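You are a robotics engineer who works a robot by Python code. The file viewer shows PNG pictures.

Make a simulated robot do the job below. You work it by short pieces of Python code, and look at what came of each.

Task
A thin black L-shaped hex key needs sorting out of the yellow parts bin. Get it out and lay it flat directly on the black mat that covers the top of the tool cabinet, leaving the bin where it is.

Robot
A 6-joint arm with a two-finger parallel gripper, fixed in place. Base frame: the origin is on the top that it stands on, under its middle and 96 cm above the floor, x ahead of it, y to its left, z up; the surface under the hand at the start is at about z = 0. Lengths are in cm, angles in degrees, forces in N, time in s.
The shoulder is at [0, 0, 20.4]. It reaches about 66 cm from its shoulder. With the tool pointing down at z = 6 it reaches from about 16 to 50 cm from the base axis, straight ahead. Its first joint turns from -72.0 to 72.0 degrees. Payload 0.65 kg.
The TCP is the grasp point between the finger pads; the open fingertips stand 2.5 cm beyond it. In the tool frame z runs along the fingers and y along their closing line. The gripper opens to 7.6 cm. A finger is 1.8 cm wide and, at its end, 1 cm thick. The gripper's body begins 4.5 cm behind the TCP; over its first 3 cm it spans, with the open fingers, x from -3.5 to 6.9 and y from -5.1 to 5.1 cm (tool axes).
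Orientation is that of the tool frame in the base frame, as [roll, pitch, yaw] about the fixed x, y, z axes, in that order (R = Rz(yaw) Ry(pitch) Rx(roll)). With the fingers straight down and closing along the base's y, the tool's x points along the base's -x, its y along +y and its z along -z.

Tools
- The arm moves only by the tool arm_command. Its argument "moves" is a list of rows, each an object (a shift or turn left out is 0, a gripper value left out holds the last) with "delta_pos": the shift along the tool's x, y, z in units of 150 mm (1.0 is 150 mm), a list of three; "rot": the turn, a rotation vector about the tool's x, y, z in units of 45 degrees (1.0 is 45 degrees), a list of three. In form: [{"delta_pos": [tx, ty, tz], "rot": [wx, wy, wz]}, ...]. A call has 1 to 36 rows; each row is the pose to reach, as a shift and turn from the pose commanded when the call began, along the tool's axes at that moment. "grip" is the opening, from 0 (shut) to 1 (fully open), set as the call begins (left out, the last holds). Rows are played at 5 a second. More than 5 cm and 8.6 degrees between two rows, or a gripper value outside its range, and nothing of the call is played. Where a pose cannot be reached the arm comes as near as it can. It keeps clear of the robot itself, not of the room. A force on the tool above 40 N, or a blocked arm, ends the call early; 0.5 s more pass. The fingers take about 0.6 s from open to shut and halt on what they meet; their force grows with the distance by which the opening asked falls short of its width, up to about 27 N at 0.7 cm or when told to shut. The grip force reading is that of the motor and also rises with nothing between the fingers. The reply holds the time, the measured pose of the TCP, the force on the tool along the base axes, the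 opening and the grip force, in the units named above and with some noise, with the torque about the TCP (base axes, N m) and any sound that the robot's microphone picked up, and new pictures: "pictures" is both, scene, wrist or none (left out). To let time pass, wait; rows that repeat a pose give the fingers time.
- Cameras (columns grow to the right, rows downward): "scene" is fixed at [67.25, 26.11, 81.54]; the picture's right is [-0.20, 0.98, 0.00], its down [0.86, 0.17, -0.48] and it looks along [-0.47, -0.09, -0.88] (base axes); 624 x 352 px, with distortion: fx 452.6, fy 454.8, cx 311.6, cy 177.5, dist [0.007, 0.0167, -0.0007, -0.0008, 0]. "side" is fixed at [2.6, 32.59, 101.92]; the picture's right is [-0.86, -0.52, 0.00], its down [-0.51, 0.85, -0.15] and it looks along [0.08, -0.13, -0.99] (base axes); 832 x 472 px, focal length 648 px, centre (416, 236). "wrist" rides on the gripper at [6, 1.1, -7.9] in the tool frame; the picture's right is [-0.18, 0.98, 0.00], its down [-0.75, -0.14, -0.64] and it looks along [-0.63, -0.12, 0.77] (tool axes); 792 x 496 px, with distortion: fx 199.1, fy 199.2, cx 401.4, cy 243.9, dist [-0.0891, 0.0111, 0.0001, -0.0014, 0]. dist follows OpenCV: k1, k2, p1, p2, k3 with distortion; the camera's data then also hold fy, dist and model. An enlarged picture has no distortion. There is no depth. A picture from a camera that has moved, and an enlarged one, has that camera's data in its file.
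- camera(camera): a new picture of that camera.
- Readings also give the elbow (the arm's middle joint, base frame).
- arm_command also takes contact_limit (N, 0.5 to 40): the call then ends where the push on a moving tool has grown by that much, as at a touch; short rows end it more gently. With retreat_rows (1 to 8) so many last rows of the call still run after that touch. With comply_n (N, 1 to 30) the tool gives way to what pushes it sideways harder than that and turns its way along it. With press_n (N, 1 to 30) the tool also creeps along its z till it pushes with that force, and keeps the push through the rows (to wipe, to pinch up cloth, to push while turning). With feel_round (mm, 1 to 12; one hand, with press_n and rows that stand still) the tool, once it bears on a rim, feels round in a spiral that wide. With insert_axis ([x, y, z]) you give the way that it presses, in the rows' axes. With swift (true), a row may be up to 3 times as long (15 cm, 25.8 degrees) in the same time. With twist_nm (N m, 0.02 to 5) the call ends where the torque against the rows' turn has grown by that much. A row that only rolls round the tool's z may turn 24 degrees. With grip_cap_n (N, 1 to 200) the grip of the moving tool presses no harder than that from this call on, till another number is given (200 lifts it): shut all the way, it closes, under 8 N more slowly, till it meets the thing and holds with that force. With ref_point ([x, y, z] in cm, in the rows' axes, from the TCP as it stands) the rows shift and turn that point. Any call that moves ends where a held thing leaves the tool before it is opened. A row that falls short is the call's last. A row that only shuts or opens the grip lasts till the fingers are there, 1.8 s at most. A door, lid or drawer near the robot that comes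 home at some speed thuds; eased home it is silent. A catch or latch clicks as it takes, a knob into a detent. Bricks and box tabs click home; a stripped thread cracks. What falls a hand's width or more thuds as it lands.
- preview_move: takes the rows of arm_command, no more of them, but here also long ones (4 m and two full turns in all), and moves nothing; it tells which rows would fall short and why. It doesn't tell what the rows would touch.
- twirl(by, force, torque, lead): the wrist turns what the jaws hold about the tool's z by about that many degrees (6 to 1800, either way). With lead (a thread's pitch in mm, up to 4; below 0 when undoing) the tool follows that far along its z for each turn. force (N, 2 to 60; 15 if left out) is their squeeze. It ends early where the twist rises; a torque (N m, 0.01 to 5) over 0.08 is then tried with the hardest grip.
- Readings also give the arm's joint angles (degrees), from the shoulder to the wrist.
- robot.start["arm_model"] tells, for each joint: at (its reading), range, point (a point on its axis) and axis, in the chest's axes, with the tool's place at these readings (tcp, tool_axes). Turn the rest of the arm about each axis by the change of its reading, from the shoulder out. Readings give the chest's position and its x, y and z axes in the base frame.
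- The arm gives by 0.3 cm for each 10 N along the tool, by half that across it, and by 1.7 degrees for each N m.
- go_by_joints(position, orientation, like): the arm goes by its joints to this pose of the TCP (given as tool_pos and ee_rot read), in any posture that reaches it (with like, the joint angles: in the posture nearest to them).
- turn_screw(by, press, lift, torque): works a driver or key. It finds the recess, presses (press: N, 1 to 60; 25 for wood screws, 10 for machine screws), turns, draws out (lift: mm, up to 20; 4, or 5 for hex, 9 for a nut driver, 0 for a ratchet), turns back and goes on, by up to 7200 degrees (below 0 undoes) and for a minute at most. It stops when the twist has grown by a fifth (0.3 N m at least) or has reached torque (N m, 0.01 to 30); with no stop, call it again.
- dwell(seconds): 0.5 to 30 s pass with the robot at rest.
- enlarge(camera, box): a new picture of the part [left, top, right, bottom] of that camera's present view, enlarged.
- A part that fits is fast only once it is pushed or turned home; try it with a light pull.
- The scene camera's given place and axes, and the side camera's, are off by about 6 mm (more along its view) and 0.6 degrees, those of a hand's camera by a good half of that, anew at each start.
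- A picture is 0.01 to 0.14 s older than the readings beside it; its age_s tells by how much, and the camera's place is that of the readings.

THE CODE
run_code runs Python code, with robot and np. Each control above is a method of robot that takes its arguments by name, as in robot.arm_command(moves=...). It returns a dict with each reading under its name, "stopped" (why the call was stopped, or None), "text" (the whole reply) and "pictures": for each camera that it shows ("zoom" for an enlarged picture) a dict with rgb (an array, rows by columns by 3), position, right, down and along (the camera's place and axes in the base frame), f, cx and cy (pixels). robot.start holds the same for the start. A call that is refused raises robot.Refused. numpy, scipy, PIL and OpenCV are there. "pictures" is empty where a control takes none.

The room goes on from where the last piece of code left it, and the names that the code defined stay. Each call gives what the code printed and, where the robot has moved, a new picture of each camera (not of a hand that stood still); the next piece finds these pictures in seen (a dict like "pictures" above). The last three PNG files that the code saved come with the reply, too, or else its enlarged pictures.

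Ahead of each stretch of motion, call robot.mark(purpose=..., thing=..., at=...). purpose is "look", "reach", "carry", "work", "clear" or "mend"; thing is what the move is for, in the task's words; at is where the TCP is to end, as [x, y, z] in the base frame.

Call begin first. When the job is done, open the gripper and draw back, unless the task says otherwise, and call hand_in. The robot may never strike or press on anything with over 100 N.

Request:
begin()

```text
The code runs in /workdir/runs/start0.
clock: 0.0
tool_pos: [19.54, 14.86, 24.04]
ee_rot: [-179.9, 0.1, 180.0]
ft_force: [0.1, -0.1, -0.1]
ft_torque: [0.03, -0.01, -0.03]
gripper_width: 7.6
grasp_force: 0.0
joint angles: [-37.2, -15.3, 0.0, 87.4, 0.0, 90.0, 37.2]
elbow: [-3.97, -3.23, 39.96]
chest position: [0.06, -0.05, 20.4]
chest axes: [[1.0, 0.0, 0.0], [0.0, 1.0, 0.0], [0.0, 0.0, 1.0]]
at 0 s; pictures: scene, wrist, side
```

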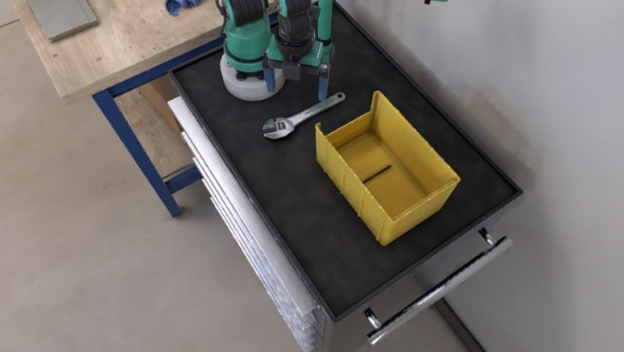

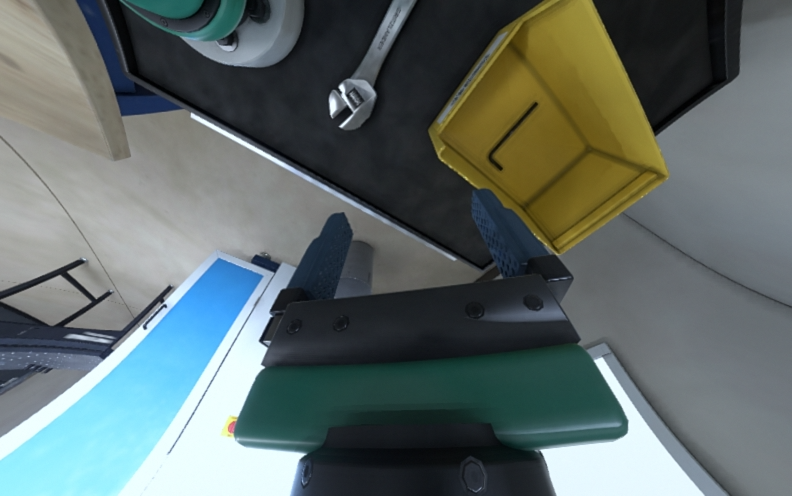

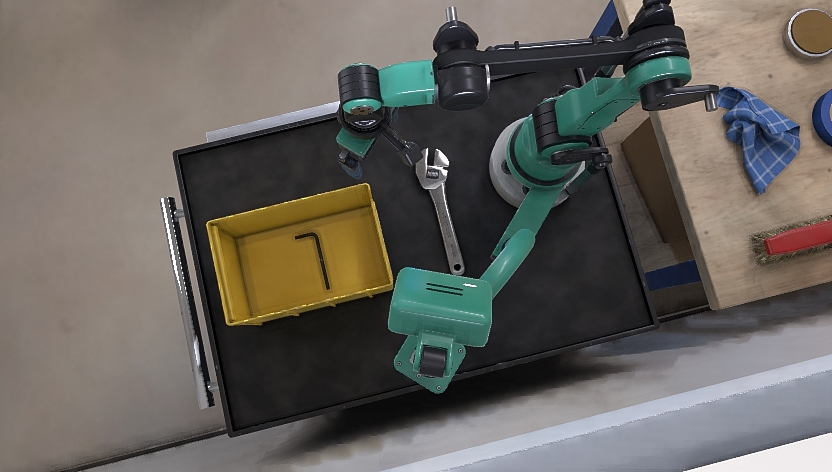

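```python
import numpy as np, cv2
from PIL import Image
s=robot.start
for k,v in s.items():
    if k!='pictures' : print(k, v)
for c,p in s['pictures'].items():
    print(c,{k:(v if k!='rgb' else v.shape) for k,v in p.items()})
Z={}
Z['side']=robot.enlarge(camera='side',box=[190,160,410,340])
Z['scene']=robot.enlarge(camera='scene',box=[290,80,480,255])
Z['wrist']=robot.enlarge(camera='wrist',box=[410,0,690,270])
for k,z in Z.items():
    p=z['pictures']['zoom']; print(k,{k:(v if k!='rgb' else v.shape) for k,v in p.items()})
```

```text
stopped None
text clock: 0.0
tool_pos: [19.54, 14.86, 24.04]
ee_rot: [-179.9, 0.1, 180.0]
ft_force: [0.1, -0.1, -0.1]
ft_torque: [0.03, -0.01, -0.03]
gripper_width: 7.6
grasp_force: 0.0
joint angles: [-37.2, -15.3, 0.0, 87.4, 0.0, 90.0, 37.2]
elbow: [-3.97, -3.23, 39.96]
chest position: [0.06, -0.05, 20.4]
chest axes: [[1.0, 0.0, 0.0], [0.0, 1.0, 0.0], [0.0, 0.0, 1.0]]
clock 0.0
tool_pos [19.54, 14.86, 24.04]
ee_rot [-179.9, 0.1, 180.0]
ft_force [0.1, -0.1, -0.1]
ft_torque [0.03, -0.01, -0.03]
gripper_width 7.6
grasp_force 0.0
joint angles [-37.2, -15.3, 0.0, 87.4, 0.0, 90.0, 37.2]
elbow [-3.97, -3.23, 39.96]
chest position [0.06, -0.05, 20.4]
chest axes [[1.0, 0.0, 0.0], [0.0, 1.0, 0.0], [0.0, 0.0, 1.0]]
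arm_model {'at': [-37.24, -15.28, 0.0, 87.44, 0.01, 89.97, 37.2], 'range': [[-69.0, 69.0], [-52.0, 84.0], [0.0, 0.0], [28.0, 167.0], [-164.0, 164.0], [-115.0, 115.0], [-172.0, 172.0]], 'point': [[0.0, 0.0, -10.4], [0.0, 0.0, 0.0], [-1.26, -0.96, 5.79], [-4.19, -3.19, 19.29], [11.71, 8.9, 20.19], [19.67, 14.95, 20.19], [19.67, 14.96, 14.29]], 'axis': [[0.0, 0.0, -1.0], [0.0, 0.0, 0.0], [0.0, 0.0, 0.0], [0.0, 0.0, 0.0], [0.7961, 0.6052, 0.0], [-0.6051, 0.7961, 0.0002], [0.0003, 0.0005, -1.0]], 'slides': [False, False, False, False, False, False, False], 'tcp': [19.68, 14.96, 3.59], 'tool_axes': [[-1.0, -0.0007, -0.0003], [-0.0006, 1.0, 0.0005], [0.0003, 0.0005, -1.0]]}
scene {'position': array([67.25, 26.11, 81.54]), 'right': array([-0.1965,  0.9805,  0.    ]), 'down': array([ 0.8613,  0.1726, -0.4779]), 'along': array([-0.4685, -0.0939, -0.8784]), 'f': 452.6, 'cx': 311.6, 'cy': 177.5, 'fy': 454.8, 'dist': array([ 0.007 ,  0.0167, -0.0007, -0.0008,  0.    ]), 'model': 'radial', 'age_s': 0.1, 'rgb': (352, 624, 3)}
wrist {'position': array([13.51, 16.15, 31.92]), 'right': array([0.1826, 0.9832, 0.001 ]), 'down': array([ 0.7519, -0.1403,  0.6441]), 'along': array([ 0.6335, -0.1169, -0.7649]), 'f': 199.1, 'cx': 401.4, 'cy': 243.9, 'fy': 199.2, 'dist': array([-0.0891,  0.0111,  0.0001, -0.0014,  0.    ]), 'model': 'radial', 'age_s': 0.047, 'rgb': (496, 792, 3)}
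side {'position': array([  2.6 ,  32.59, 101.92]), 'right': array([-0.8563, -0.5165,  0.    ]), 'down': array([-0.5103,  0.8462, -0.1533]), 'along': array([ 0.0792, -0.1313, -0.9882]), 'f': 648.4, 'cx': 416.0, 'cy': 236.0, 'age_s': 0.12, 'rgb': (472, 832, 3)}
side {'position': array([  2.6 ,  32.59, 101.92]), 'right': array([-0.8563, -0.5165,  0.    ]), 'down': array([-0.5103,  0.8462, -0.1533]), 'along': array([ 0.0792, -0.1313, -0.9882]), 'f': 1700.3, 'cx': 720.2, 'cy': 199.3, 'age_s': 0.12, 'rgb': (472, 832, 3)}
scene {'position': array([67.25, 26.11, 81.54]), 'right': array([-0.1965,  0.9805,  0.    ]), 'down': array([ 0.8613,  0.1726, -0.4779]), 'along': array([-0.4685, -0.0939, -0.8784]), 'f': 910.7, 'cx': 164.3, 'cy': 194.9, 'age_s': 0.1, 'rgb': (350, 624, 3)}
wrist {'position': array([13.51, 16.15, 31.92]), 'right': array([0.1826, 0.9832, 0.001 ]), 'down': array([ 0.7519, -0.1403,  0.6441]), 'along': array([ 0.6335, -0.1169, -0.7649]), 'f': 304.7, 'cx': 118.2, 'cy': 449.7, 'age_s': 0.047, 'rgb': (498, 792, 3)}
at 0 s; pictures: 002_zoom.png, 003_zoom.png, 004_zoom.png
```

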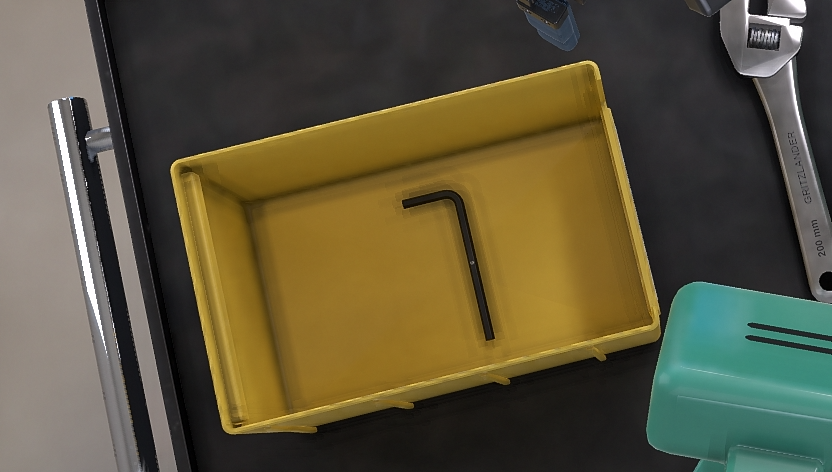

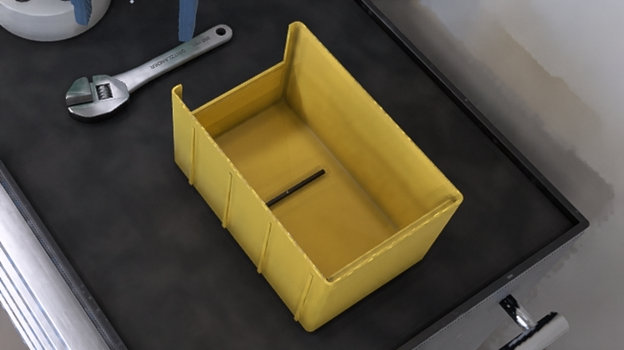

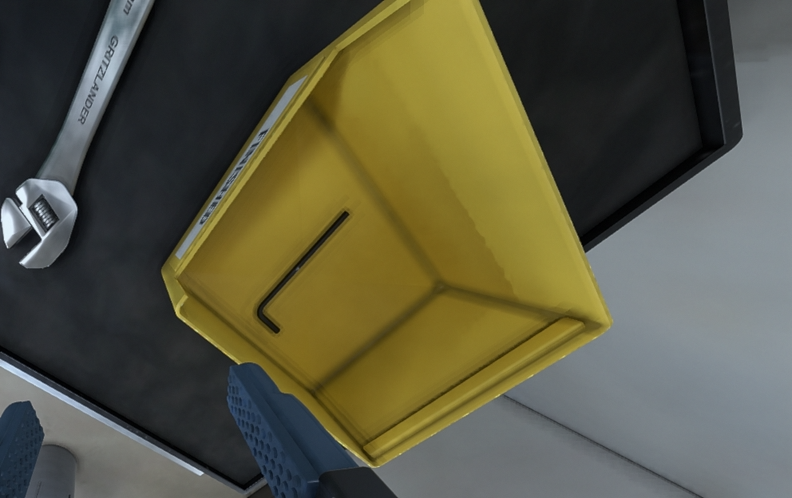

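```python
def ray(p,uv):
    u,v=uv
    if 'dist' in p and p['dist'] is not None:
        K=np.array([[p['f'],0,p['cx']],[0,p.get('fy',p['f']),p['cy']],[0,0,1]])
        x,y=cv2.undistortPointsIter(np.array([[[u,v]]],float),K,np.array(p['dist']),None,None,(3,100,1e-9))[0,0]
    else:
        x=(u-p['cx'])/p['f']; y=(v-p['cy'])/p.get('fy',p['f'])
    d=np.array(p['along'])+x*np.array(p['right'])+y*np.array(p['down'])
    return np.array(p['position'],float),d/np.linalg.norm(d)
def onz(p,uv,z):
    o,d=ray(p,uv); return o+d*(z-o[2])/d[2]
def tri(obs):
    A=np.zeros((3,3));b=np.zeros(3)
    rs=[ray(p,uv) for p,uv in obs]
    for o,d in rs:
        M=np.eye(3)-np.outer(d,d);A+=M;b+=M@o
    X=np.linalg.solve(A,b)
    return X.round(2),[round(float(np.linalg.norm(np.cross(X-o,d))),2) for o,d in rs]
def proj(p,X):
    X=np.atleast_2d(np.array(X,float))-np.array(p['position'])
    c=np.stack([X@p['right'],X@p['down'],X@p['along']],1)
    K=np.array([[p['f'],0,p['cx']],[0,p.get('fy',p['f']),p['cy']],[0,0,1]])
    d=np.array(p['dist']) if 'dist' in p else np.zeros(5)
    return cv2.projectPoints(c,np.zeros(3),np.zeros(3),K,d)[0][:,0]
sd,sc,wr=[Z[k]['pictures']['zoom'] for k in ('side','scene','wrist')]
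print('long tip',tri([(sd,(490.5,339)),(sc,(325,171)),(wr,(347,213))]))
print('dot',tri([(sd,(472,263)),(sc,(288,191)),(wr,(297,268))]))
print('short tip',tri([(sd,(403,204)),(wr,(279,331))]))
print('bend',tri([(sd,(456,196)),(wr,(260,313))]))
print('back far top (y+)',tri([(sd,(228,430)),(sc,(461,197)),(wr,(611,323))]))
print('back near top (y-)',tri([(sd,(175,164)),(sc,(329,285)),(wr,(375,466))]))
print('front y- top',tri([(sd,(594,63)),(sc,(176,88)),(wr,(180,316))]))
print('front y+ top',tri([(sd,(657,336)),(sc,(297,23))]))
print('floor back y+',tri([(sd,(290,412)),(wr,(441,287))]))
print('floor back y-',tri([(sd,(246,205)),(wr,(316,388))]))
print('floor front y+',tri([(sc,(285,98)),(wr,(310,100))]))
for n,uv in dict(tip=(490.5,339),dot=(472,263),st=(403,204),bend=(456,196)).items(): print(n,onz(sd,uv,0.5))
for n,uv in dict(tip=(347,213),dot=(297,268),st=(279,331),bend=(260,313)).items(): print(n,onz(wr,uv,0.5))
for n,uv in dict(tip=(325,171),dot=(288,191)).items(): print(n,onz(sc,uv,0.5))
S=s['pictures']
for n,uv in dict(a=(175,152),b=(231,435),c=(658,325),wr1=(457,270),wr2=(433,160)).items(): print(n,onz(S['side'],uv,1))
for n,uv in dict(a=(335,320),b=(522,192),c=(170,72),wr1=(341,96),wr2=(272,129)).items(): print(n,onz(S['scene'],uv,1))
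z=robot.enlarge(camera='side',box=[275,220,355,300])
z2=robot.enlarge(camera='wrist',box=[470,85,560,185])
z3=robot.enlarge(camera='side',box=[320,50,450,200])
```

```text
long tip (array([18.12, 33.4 ,  1.21]), [0.13, 0.47, 0.43])
dot (array([21.37, 30.09,  1.46]), [0.08, 0.52, 0.46])
short tip (array([26.35, 29.37,  2.45]), [0.16, 0.16])
bend (array([24.01, 27.3 ,  2.84]), [0.02, 0.02])
back far top (y+) (array([25.29, 44.26, 12.61]), [0.16, 0.51, 0.49])
back near top (y-) (array([35.64, 34.15, 12.51]), [0.05, 0.63, 0.67])
front y- top (array([19.51, 18.12, 13.26]), [0.26, 0.49, 0.59])
front y+ top (array([ 8.87, 28.09, 11.73]), [0.53, 0.53])
floor back y+ (array([25.29, 43.07,  2.09]), [0.31, 0.31])
floor back y- (array([34.12, 34.41,  1.93]), [0.51, 0.51])
floor front y+ (array([11.63, 28.17,  3.57]), [0.51, 0.51])
tip [18.10022202 33.40085817  0.5       ]
dot [21.4851841  30.12044644  0.5       ]
st [26.96819419 29.24513889  0.5       ]
bend [24.49225367 27.18111932  0.5       ]
tip [18.14450152 34.29815296  0.5       ]
dot [21.50653938 31.02579853  0.5       ]
st [27.03224675 30.28100024  0.5       ]
bend [24.87852336 28.18828257  0.5       ]
tip [18.03985419 33.09098054  0.5       ]
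dot [21.11661412 29.67411471  0.5       ]
a [50.91435913 27.48844472  1.        ]
b [18.87021045 59.47341819  1.        ]
c [-28.44250812  11.79874526   1.        ]
wr1 [ 2.42732891 20.47564882  1.        ]
wr2 [14.7243903   7.20726399  1.        ]
a [50.8900523  26.96599677  1.        ]
b [19.28807046 59.17605501  1.        ]
c [  3.63964606 -20.01895465   1.        ]
wr1 [ 2.68847089 19.90097897  1.        ]
wr2 [14.38662862  6.83479899  1.        ]
at 0 s; pictures: 005_zoom.png, 006_zoom.png, 007_zoom.png
```

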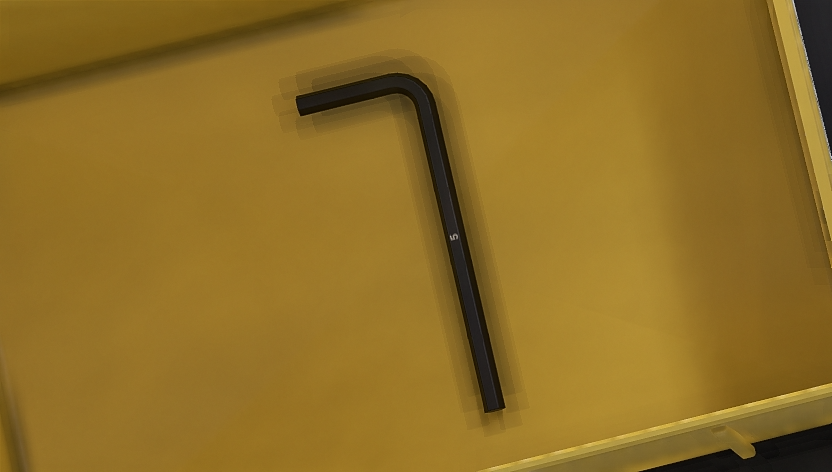

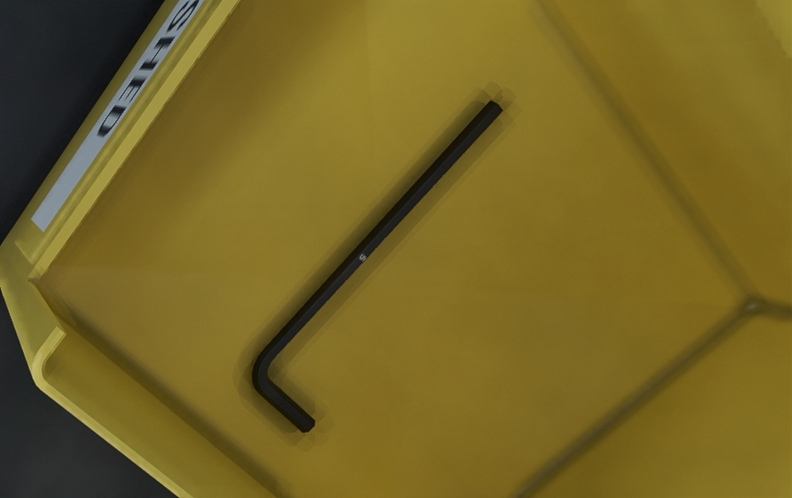

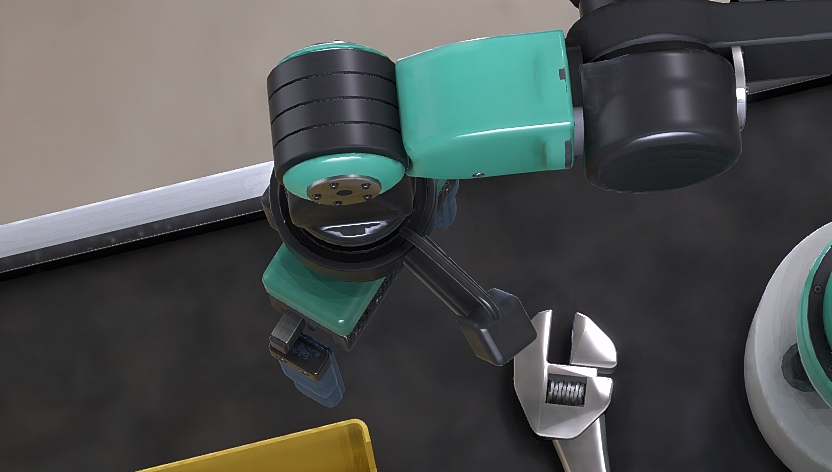

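```python
zg=z3['pictures']['zoom']
R0=np.array([[-1,0,0],[0,1,0],[0,0,-1.]]);P0=np.array(s['tool_pos'])
print('cam proj',proj(zg,[13.51,16.15,31.92]),'tips',proj(zg,[[19.54,14.86+4.3,21.54],[19.54,14.86-4.3,21.54]]))
for uv in [(457,322),(497,289),(518,296),(537,338),(500,365),(478,357),(263,280),(347,335),(333,406)]:
    print(uv,[(R0.T@(onz(zg,uv,zz)-P0)).round(2) for zz in (31,33,35)])
a=robot.enlarge(camera='scene',box=[215,0,365,110])
b=robot.enlarge(camera='side',box=[360,150,620,410])
c=robot.enlarge(camera='wrist',box=[250,160,600,380])
```

```text
cam proj [[489.4512338 338.0815502]] tips [[326.39144179 395.28518961]
 [437.23838958 220.38251686]]
(457, 322) [array([ 4.58,  1.16, -6.96]), array([ 4.93,  1.63, -8.96]), array([  5.28,   2.1 , -10.96])]
(497, 289) [array([ 5.18, -0.63, -6.96]), array([ 5.51, -0.11, -8.96]), array([  5.84,   0.41, -10.96])]
(518, 296) [array([ 5.96, -0.79, -6.96]), array([ 6.27, -0.27, -8.96]), array([  6.58,   0.25, -10.96])]
(537, 338) [array([ 7.34,  0.19, -6.96]), array([ 7.62,  0.68, -8.96]), array([  7.89,   1.18, -10.96])]
(500, 365) [array([ 6.72,  1.73, -6.96]), array([ 7.01,  2.18, -8.96]), array([  7.3 ,   2.63, -10.96])]
(478, 357) [array([ 5.9 ,  1.88, -6.96]), array([ 6.21,  2.33, -8.96]), array([  6.52,   2.78, -10.96])]
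(263, 280) [array([-2.21,  3.44, -6.96]), array([-1.67,  3.84, -8.96]), array([ -1.13,   4.25, -10.96])]
(347, 335) [array([ 1.45,  3.61, -6.96]), array([ 1.89,  4.01, -8.96]), array([  2.33,   4.41, -10.96])]
(333, 406) [array([ 2.4 ,  6.09, -6.96]), array([ 2.81,  6.42, -8.96]), array([  3.22,   6.75, -10.96])]
at 0 s; pictures: 008_zoom.png, 009_zoom.png, 010_zoom.png
```

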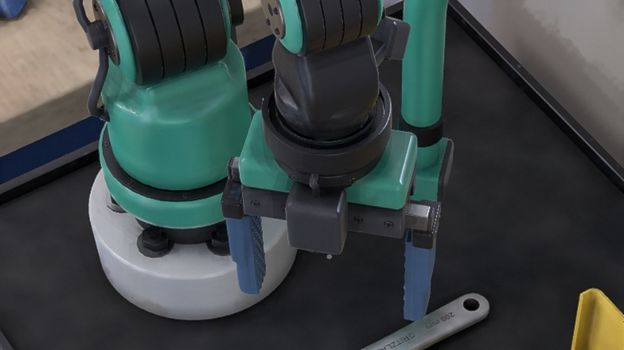

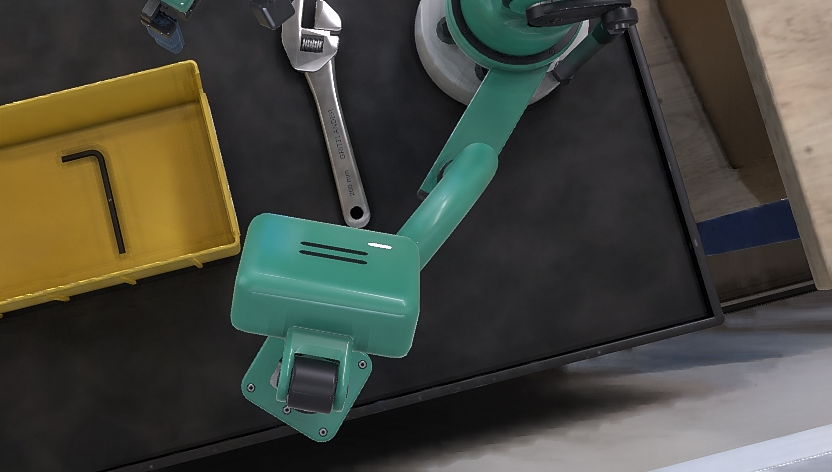

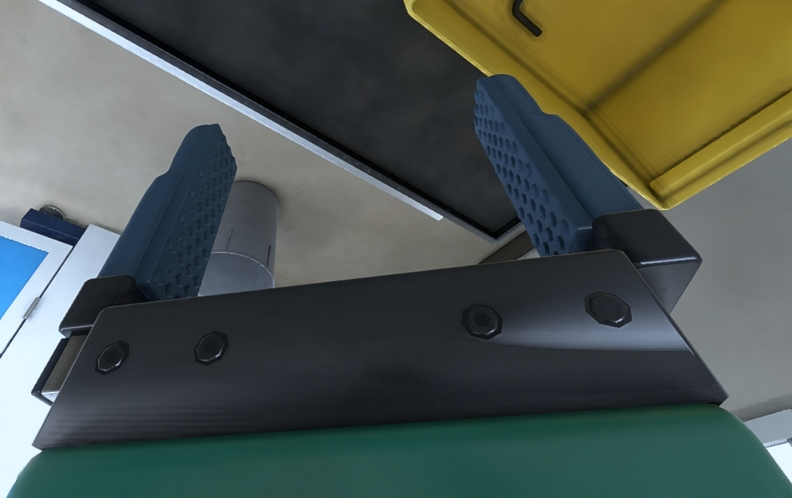

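```python
from scipy.spatial.transform import Rotation as Rot, Slerp
zk=z['pictures']['zoom']
A=onz(zk,(428,115),0.6);B=onz(zk,(494,410),0.6);C=onz(zk,(298,106),0.6);D=onz(zk,(390,84),0.6)
ang=lambda a,b:np.degrees(np.arctan2(*(b-a)[[1,0]]))
print(A,B,C,D,ang(A,B),ang(D,C))
e1=[onz(sd,uv,12.4) for uv in [(182,159),(590,61)]];e2=[onz(sd,uv,12.4) for uv in [(235,434),(655,340)]]
print(e1,ang(e1[1],e1[0]),e2,ang(e2[1],e2[0]))
def uw(P,a=45):
    a=np.radians(a);P=np.array(P);return np.array([P[0]*np.cos(a)+P[1]*np.sin(a),-P[0]*np.sin(a)+P[1]*np.cos(a)]).round(2)
def xy(u,w,a=45):
    a=np.radians(a);return np.array([u*np.cos(a)-w*np.sin(a),u*np.sin(a)+w*np.cos(a)])
for P in [A,B,C,D]+e1+e2: print(uw(P))
def Rof(rpy): return Rot.from_euler('xyz',rpy,degrees=True)
def Rdown(yaw): return Rof([180,0,yaw])
cmd={'p':np.array(s['tool_pos'],float),'R':Rof(s['ee_rot'])}
def rows_for(poses):
    R=cmd['R'];out=[]
    for p,r in poses:
        out.append({'delta_pos':(R.inv().apply(np.array(p)-cmd['p'])/15).tolist(),'rot':((R.inv()*r).as_rotvec(degrees=True)/45).tolist()})
    return out
def smooth(n):
    t=np.arange(1,n+1)/n; return t*t*(3-2*t)
def bez(pts,t):
    pts=[np.array(p,float) for p in pts]
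    while len(pts)>1: pts=[a*(1-t)+b*t for a,b in zip(pts[:-1],pts[1:])]
    return pts[0]
def path(ctrl,R1,n):
    sl=Slerp([0,1],Rot.concatenate([cmd['R'],R1]))
    return [(bez([cmd['p']]+list(ctrl),t),sl(min(t,1))) for t in smooth(n)]
def show(r):
    print({k:r.get(k) for k in ('stopped','clock','tool_pos','ee_rot','ft_force','ft_torque','gripper_width','grasp_force','joint angles')})
def go(poses,**kw):
    r=robot.arm_command(moves=rows_for(poses),**kw)
    if r['stopped'] is None: cmd['p'],cmd['R']=np.array(poses[-1][0],float),poses[-1][1]
    else: cmd['p'],cmd['R']=np.array(r['tool_pos'],float),Rof(r['ee_rot'])
    print(r['text']);return r
H=np.r_[xy(36.7,4.2),17.0]
ps=path([[H[0],H[1],23],H],Rdown(136),12)
print(robot.preview_move(moves=rows_for(ps+[(np.r_[H[:2],2.7],Rdown(136))]))['text'])
```

```text
[23.8212212  27.68187561  0.6       ] [18.0914328 33.4435368  0.6      ] [26.93404963 29.27477634  0.6       ] [25.14451668 27.49860259  0.6       ] 134.84108431287746 44.78533779216608
[array([35.54528472, 33.69313504, 12.4       ]), array([19.69037785, 17.85752371, 12.4       ])] 44.96511408163435 [array([25.04880684, 44.37633649, 12.4       ]), array([ 8.84372319, 28.88079519, 12.4       ])] 43.71778567840806
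[36.42  2.73]
[36.44 10.86]
[39.75  1.66]
[37.22  1.66]
[48.96 -1.31]
[26.55 -1.3 ]
[49.09 13.67]
[26.68 14.17]
every row is in reach
at 0 s; pictures: scene, wrist, side
```

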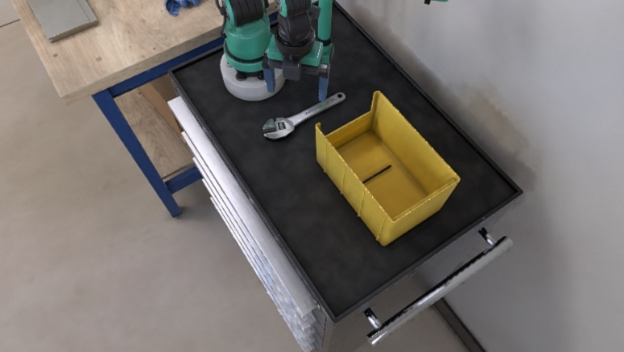

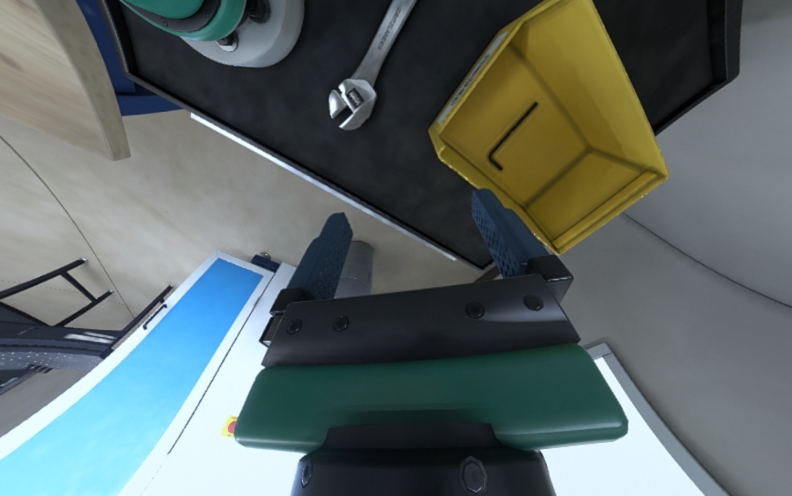

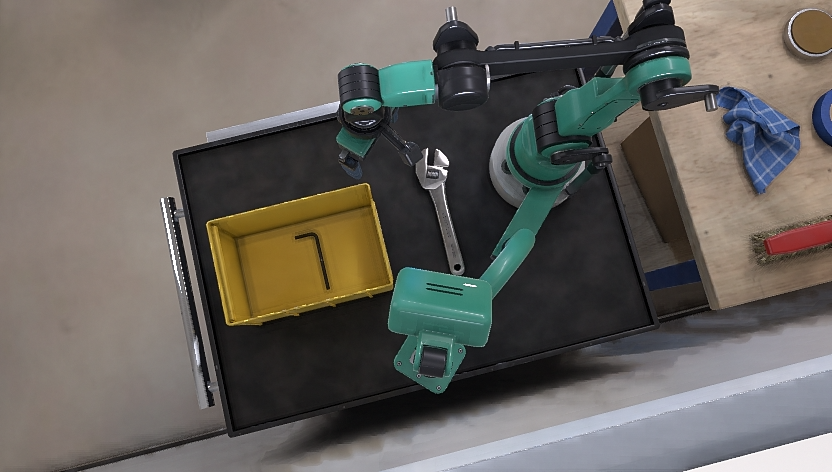

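```python
G=xy(36.45,4.15)
robot.mark(purpose='reach',thing='hex key',at=[float(G[0]),float(G[1]),2.8])
H=np.r_[G,16.0]
r=go(path([[H[0],H[1],23],H],Rdown(135),11),grip=0.35,pictures='both')
W1=r['pictures']
Z1={}
Z1['wrist']=robot.enlarge(camera='wrist',box=[270,90,510,290])['pictures']['zoom']
Z1['scene']=robot.enlarge(camera='scene',box=[290,50,480,255])['pictures']['zoom']
Z1['side']=robot.enlarge(camera='side',box=[190,150,410,340])['pictures']['zoom']
```

```text
clock: 2.6
tool_pos: [22.83, 28.86, 16.0]
ee_rot: [-180.0, 0.0, 135.3]
ft_force: [0.2, -0.4, 0.2]
ft_torque: [-0.03, 0.01, 0.02]
gripper_width: 2.67
grasp_force: 0.0
joint angles: [-51.6, 23.0, 0.0, 108.2, -0.1, 90.0, 96.3]
elbow: [4.85, 6.24, 38.87]
joints allow a turn about the tool's z of: [70.0, -260.0]
chest position: [0.06, -0.05, 20.4]
chest axes: [[1.0, 0.0, 0.0], [0.0, 1.0, 0.0], [0.0, 0.0, 1.0]]
at 3 s; pictures: scene, wrist, side, 014_zoom.png, 015_zoom.png, 016_zoom.png
```

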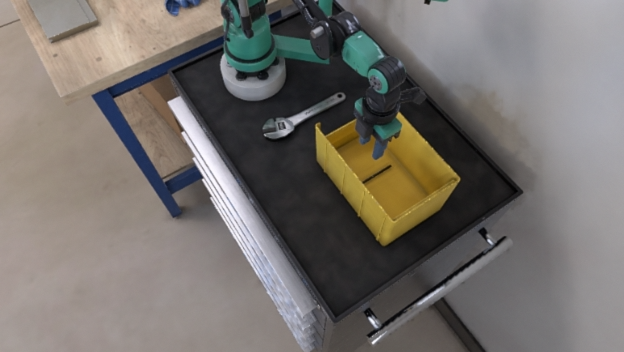

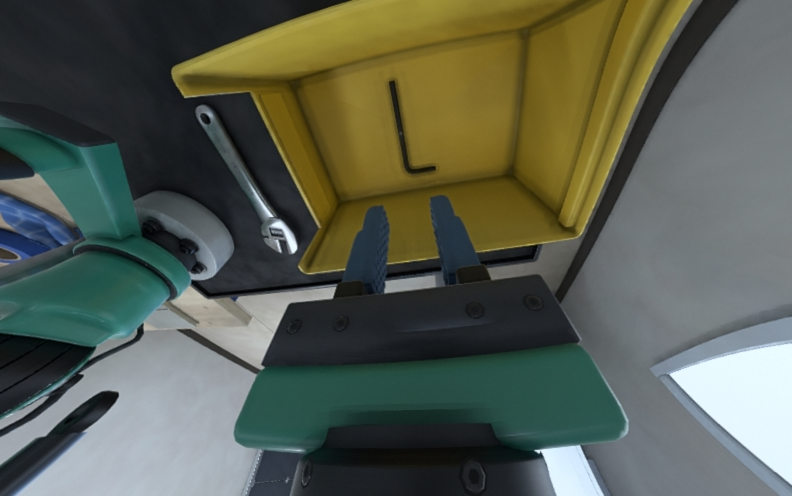

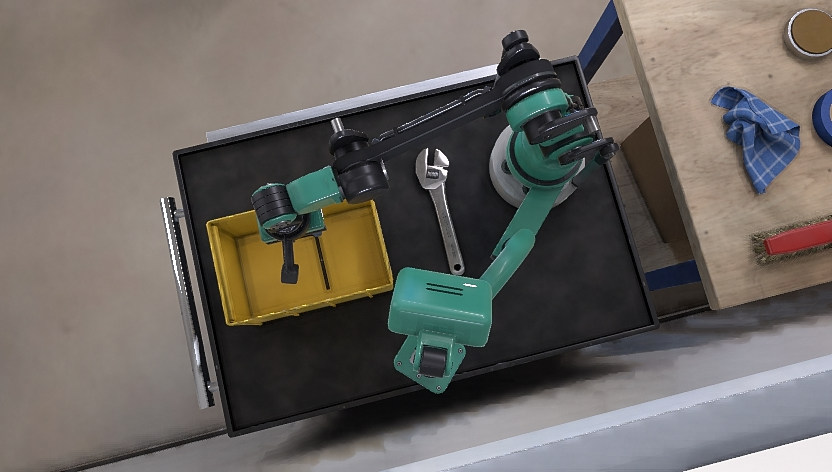

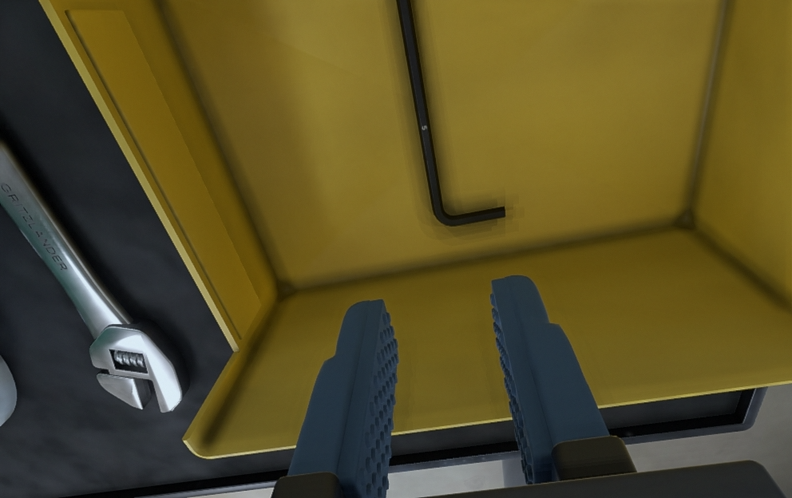

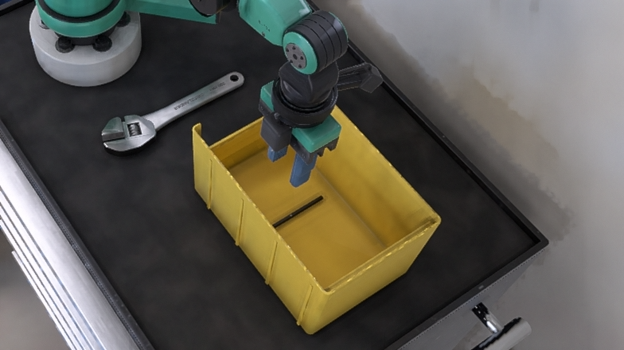

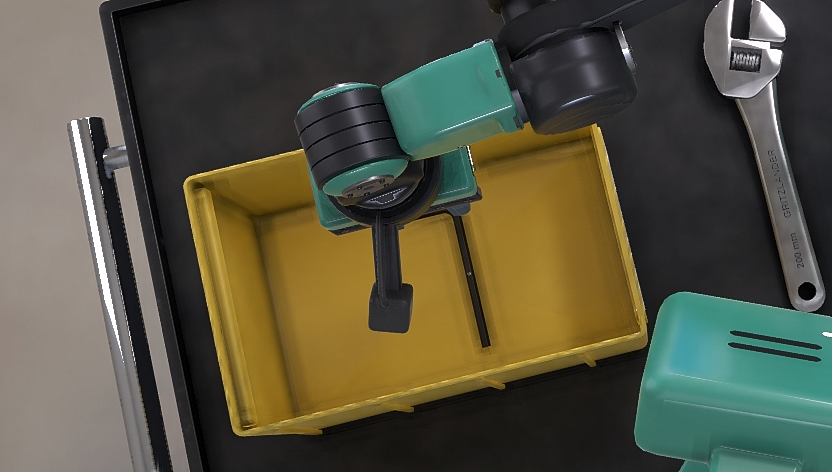

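```python
w1=Z1['wrist'];wf=W1['wrist'];s1=Z1['side'];c1=Z1['scene']
print('dot wrist-wrist',tri([(wr,(297,268)),(w1,(424,128))]))
print('short tip ww',tri([(wr,(279,331)),(w1,(505,212))]))
print('long tip ww',tri([(wr,(347,213)),(wf,(392.5,81))]))
for n,uv in dict(dot=(424,128),st=(505,212),up=(404,2),low=(437,200),sa=(465,218)).items(): print(n,uw(onz(w1,uv,0.7)))
print('tip',uw(onz(wf,(392.5,81),0.6)))
for zz in (12,12.5):
  print('rim y-',[uw(onz(w1,uv,zz)) for uv in [(215,457),(440,428),(780,383)]])
  print('rim y+',[uw(onz(wf,uv,zz)) for uv in [(180,64),(260,31),(340,3)]])
print('corner front y-',tri([(wr,(180,316)),(w1,(203,456))]))
print('corner back y-',tri([(wr,(375,466)),(wf,(582,235))]))
# fingertips
Pt=np.array(r['tool_pos']);Rt=Rof(r['ee_rot'])
T=lambda v:Pt+Rt.apply(v)
print('tips proj',proj(w1,[T([x,y,2.5]) for x in (0.9,0,-0.9) for y in (-1.335,1.335)]))
print('cam housing in side',[uw(onz(s1,uv,25)) for uv in [(370,329),(408,332),(413,288)]],uw(Pt))
print('cam housing tri',tri([(s1,(408,332)),(c1,(383,80))]), tri([(s1,(370,329)),(c1,(383,80))]))
print('side rim y+ inner',[uw(onz(s1,uv,12.4)) for uv in [(300,412),(450,378),(620,341)]])
print('scene tips',proj(c1,[T([0,y,2.5]) for y in (-1.8,1.8)]))
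a=robot.enlarge(camera='scene',box=[340,70,440,170])
b=robot.enlarge(camera='wrist',box=[350,140,470,240])
c=robot.enlarge(camera='wrist',box=[150,0,450,130])
```

```text
dot wrist-wrist (array([21.51, 30.52,  1.47]), [0.25, 0.25])
short tip ww (array([26.77, 29.79,  1.6 ]), [0.2, 0.2])
long tip ww (array([18.31, 33.82,  1.18]), [0.28, 0.28])
dot [36.89  6.02]
st [40.21  1.63]
up [36.91 10.41]
low [36.95  2.82]
sa [38.2   1.69]
tip [36.97 10.73]
rim y- [array([27.19, -1.62]), array([36.09, -1.63]), array([47.73, -1.59])]
rim y+ [array([27.39, 13.58]), array([31.98, 13.63]), array([35.76, 13.66])]
rim y- [array([27.64, -1.12]), array([36.15, -1.13]), array([47.31, -1.09])]
rim y+ [array([27.82, 13.44]), array([32.22, 13.48]), array([35.84, 13.51])]
corner front y- (array([19.86, 18.79, 12.64]), [0.08, 0.08])
corner back y- (array([35.33, 34.69, 12.82]), [0.11, 0.11])
tips proj [[363.96345558 286.6309873 ]
 [469.90901643 268.16247573]
 [373.20220525 317.13927777]
 [474.2242189  300.40049052]
 [381.60225923 344.87801907]
 [478.13755272 329.63622493]]
cam housing in side [array([38.86, 11.2 ]), array([37.13, 11.78]), array([36.45,  9.77])] [36.55  4.26]
cam housing tri (array([18.25, 34.9 , 23.57]), [0.28, 0.28]) (array([19.52, 35.17, 25.04]), [0.22, 0.22])
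side rim y+ inner [array([45.86, 13.12]), array([37.42, 13.28]), array([27.81, 13.55])]
scene tips [[285.78463643 154.46369684]
 [307.22414184 178.95082721]]
at 3 s; pictures: 018_zoom.png, 019_zoom.png, 020_zoom.png
```

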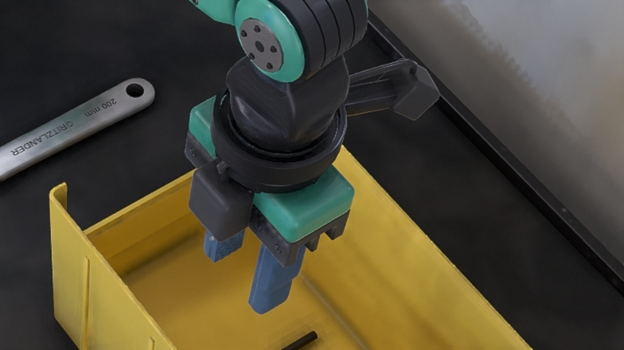

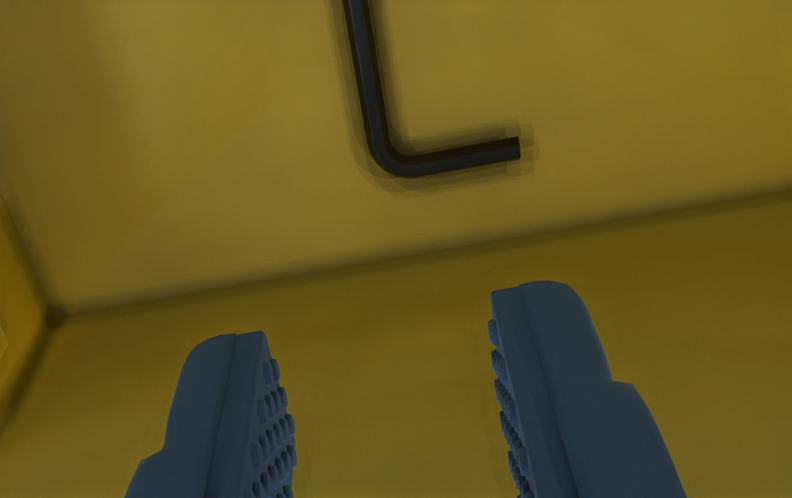

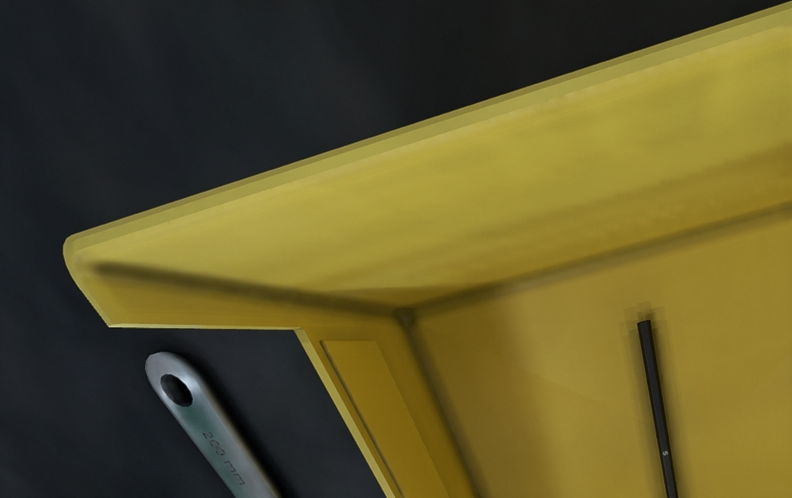

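```python
G=xy(36.42,4.12)
r=go(path([np.r_[G,6.0]],Rdown(135),8),pictures='both')
W2=r['pictures']
Z2={}
Z2['wrist']=robot.enlarge(camera='wrist',box=[310,70,510,260])['pictures']['zoom']
Z2['scene']=robot.enlarge(camera='scene',box=[320,90,450,220])['pictures']['zoom']
Z2['side']=robot.enlarge(camera='side',box=[230,180,380,330])['pictures']['zoom']
```

```text
clock: 4.5
tool_pos: [22.89, 28.8, 5.96]
ee_rot: [-180.0, 0.1, 135.3]
ft_force: [0.6, -0.5, -0.8]
ft_torque: [0.05, -0.03, -0.04]
gripper_width: 2.67
grasp_force: 0.0
joint angles: [-51.4, 37.6, 0.0, 133.2, -0.1, 90.0, 96.1]
elbow: [7.84, 9.37, 36.02]
joints allow a turn about the tool's z of: [70.0, -260.0]
chest position: [0.06, -0.05, 20.4]
chest axes: [[1.0, 0.0, 0.0], [0.0, 1.0, 0.0], [0.0, 0.0, 1.0]]
at 5 s; pictures: scene, wrist, side, 022_zoom.png, 023_zoom.png, 024_zoom.png
```

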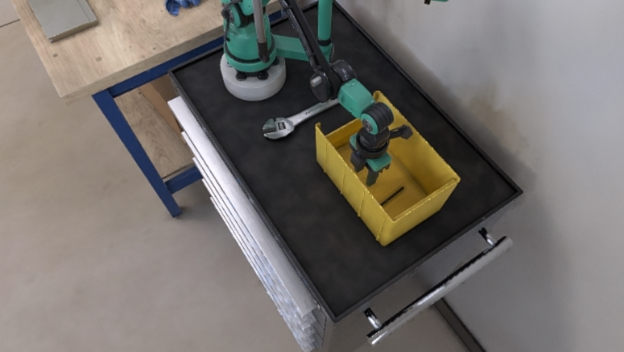

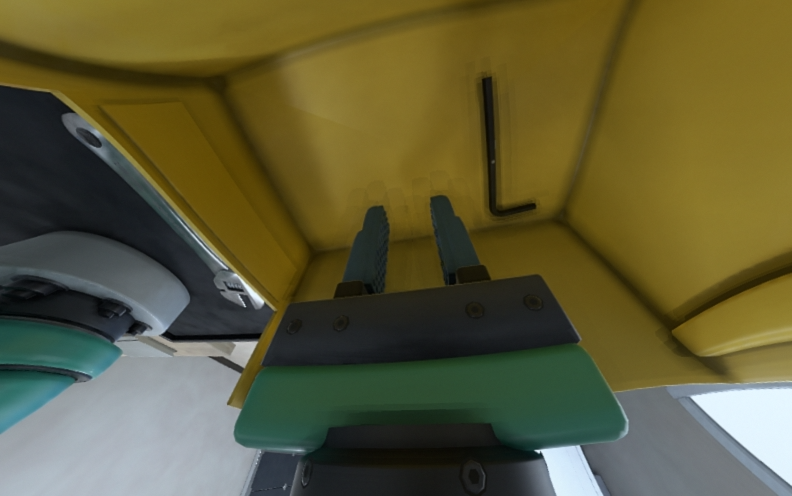

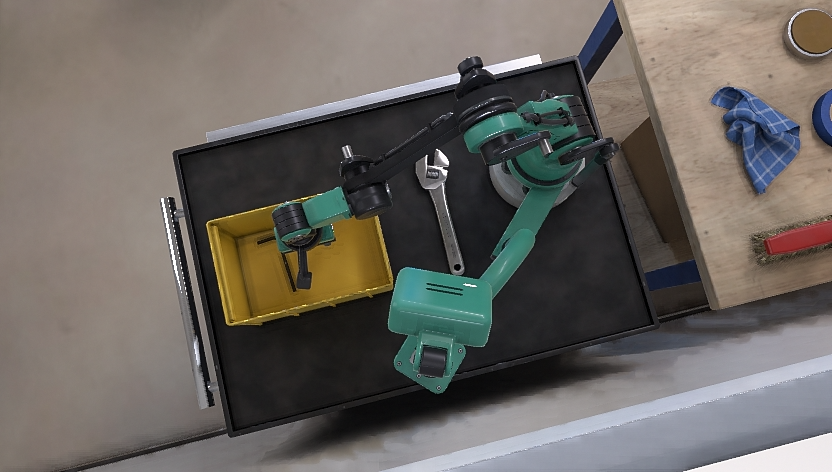

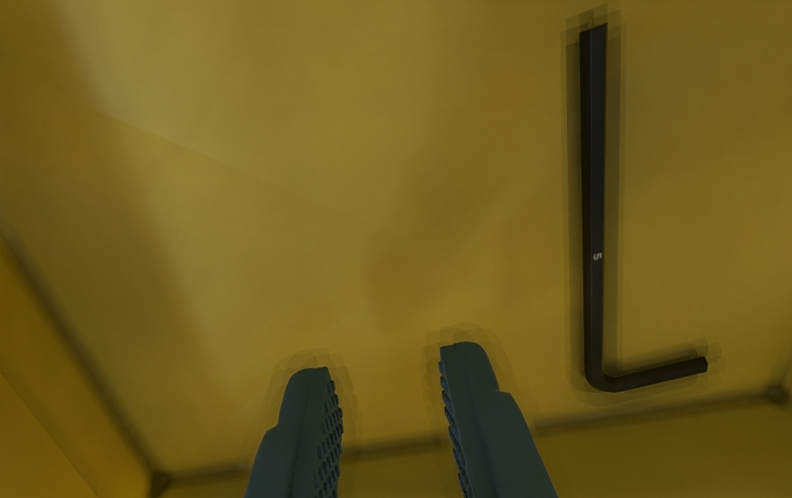

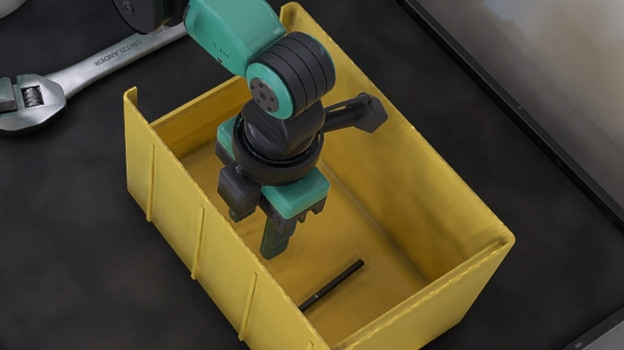

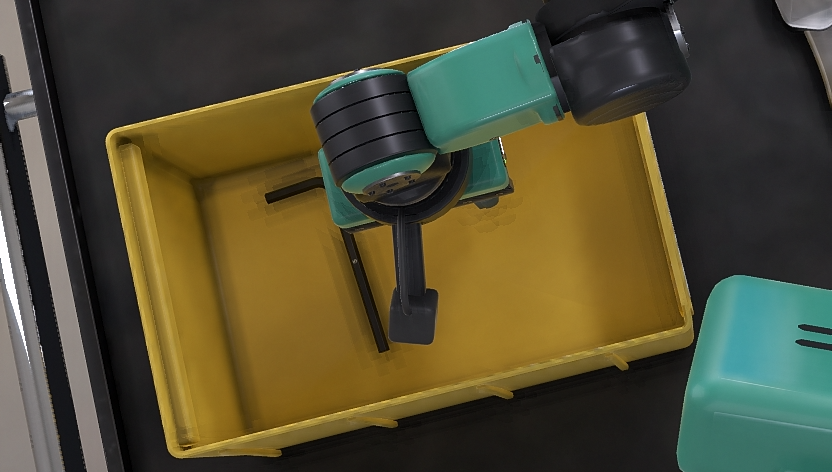

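```python
w2=Z2['wrist'];s2=Z2['side'];c2=Z2['scene'];wf2=W2['wrist']
for n,uv in dict(tip=(594,28),dot=(597,257),low=(593,365),st=(706,364),sa=(625,382)).items(): print('wrist',n,uw(onz(w2,uv,0.6)),uw(onz(w2,uv,1.0)))
for n,uv in dict(tip=(383,351),dot=(354,261),st=(266,198),sa=(318,182)).items(): print('side',n,uw(onz(s2,uv,0.6)))
print(tri([(w2,(597,257)),(s2,(354,261)),(c2,(316,296))]))
print('side/scene',tri([(s2,(354,261)),(c2,(316,296))]))
print('bin corners',[uw(onz(s2,uv,12.4)) for uv in [(108,133),(172,455),(692,343)]])
print('ledge side',[uw(onz(s2,uv,11.5)) for uv in [(140,148),(170,300),(197,440)]])
print('ledge tri',tri([(s2,(138,146)),(wf2,(673,330))]),tri([(wf,(560,224)),(wf2,(673,330))]),tri([(wf,(560,224)),(wr,(364,449))]))
print('floor corner',tri([(w1,(686,219)),(w2,(777,392))]), tri([(w1,(285,290)),(w2,(160,483))]))
print('green body',[uw(onz(s2,uv,13)) for uv in [(318,152),(336,230),(510,190),(500,140)]],uw(r['tool_pos']))
a=robot.enlarge(camera='side',box=[200,200,330,335])
b=robot.enlarge(camera='wrist',box=[480,130,792,440])
c=robot.enlarge(camera='scene',box=[345,130,465,235])
```

```text
wrist tip [42.25  9.83] [42.11  9.84]
wrist dot [42.88  5.08] [42.72  5.23]
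wrist low [43.16  1.72] [42.99  1.97]
wrist st [46.64  1.13] [46.36  1.4 ]
wrist sa [44.25  0.9 ] [44.05  1.18]
side tip [41.62  9.9 ]
side dot [42.07  5.17]
side st [45.69  1.  ]
side sa [42.99  0.83]
(array([26.25, 33.43,  1.01]), [0.53, 0.24, 0.45])
side/scene (array([26.09, 33.21,  0.53]), [0.19, 0.19])
bin corners [array([49.5, -1.2]), array([49.53, 13.43]), array([26.44, 14.13])]
ledge side [array([48.48, -0.41]), array([48.52,  6.63]), array([48.59, 12.98])]
ledge tri (array([35.08, 34.21, 10.39]), [0.23, 0.23]) (array([36.23, 34.34, 10.14]), [0.14, 0.14]) (array([34.28, 34.15, 11.63]), [0.09, 0.09])
floor corner (array([35.25, 34.53,  0.43]), [0.0, 0.0]) (array([19.89, 19.43,  0.96]), [0.06, 0.06])
green body [array([40.49,  2.01]), array([40.45,  5.6 ]), array([32.63,  5.71]), array([32.57,  3.42])] [36.55  4.18]
at 5 s; pictures: 026_zoom.png, 027_zoom.png, 028_zoom.png
```

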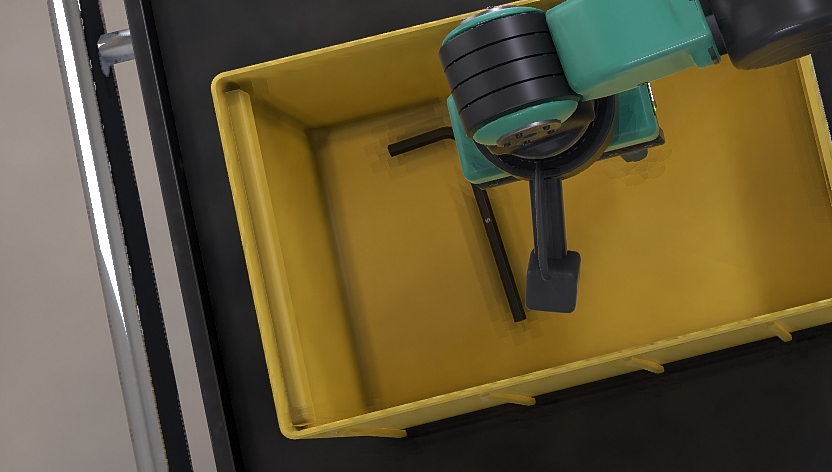

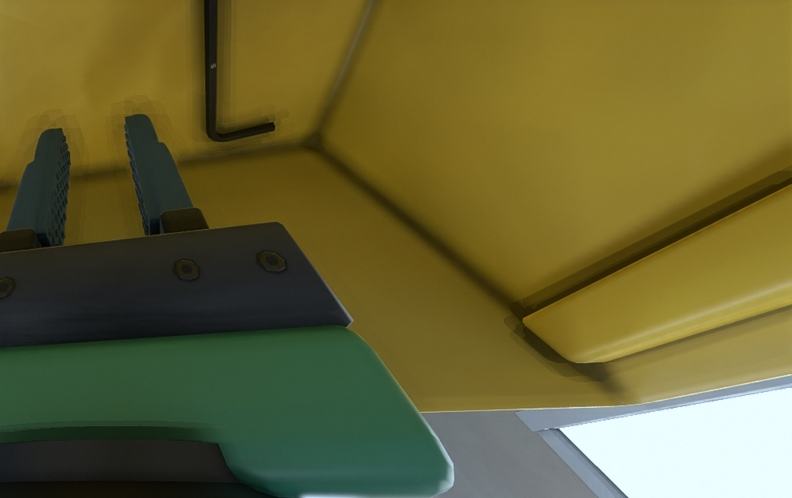

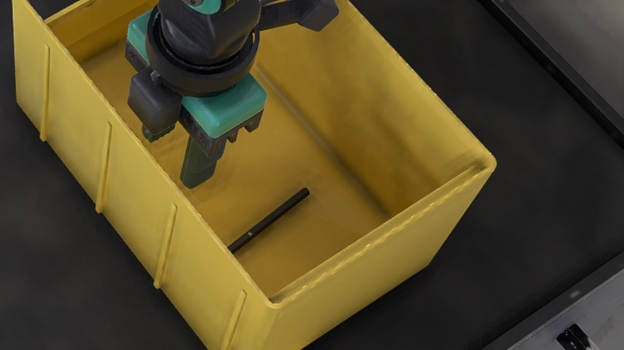

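```python
G=xy(42.17,4.12)
robot.mark(purpose='reach',thing='hex key',at=[float(G[0]),float(G[1]),2.9])
r=go(path([np.r_[G,6.0],np.r_[G,4.6]],Rdown(140.6),7),pictures='both')
W3=r['pictures']
Z3={}
Z3['wrist']=robot.enlarge(camera='wrist',box=[320,40,500,250])['pictures']['zoom']
Z3['scene']=robot.enlarge(camera='scene',box=[335,105,465,235])['pictures']['zoom']
Z3['side']=robot.enlarge(camera='side',box=[200,190,350,335])['pictures']['zoom']
```

```text
clock: 6.3
tool_pos: [26.98, 32.82, 4.5]
ee_rot: [-179.9, -0.4, 140.6]
ft_force: [-0.7, 0.7, 0.4]
ft_torque: [-0.03, -0.01, -0.03]
gripper_width: 2.67
grasp_force: 0.1
joint angles: [-50.4, 53.1, 0.0, 124.1, 0.4, 90.1, 89.8]
elbow: [10.04, 12.5, 32.26]
joints allow a turn about the tool's z of: [80.0, -260.0]
chest position: [0.06, -0.05, 20.4]
chest axes: [[1.0, 0.0, 0.0], [0.0, 1.0, 0.0], [0.0, 0.0, 1.0]]
at 6 s; pictures: scene, wrist, side, 030_zoom.png, 031_zoom.png, 032_zoom.png
```

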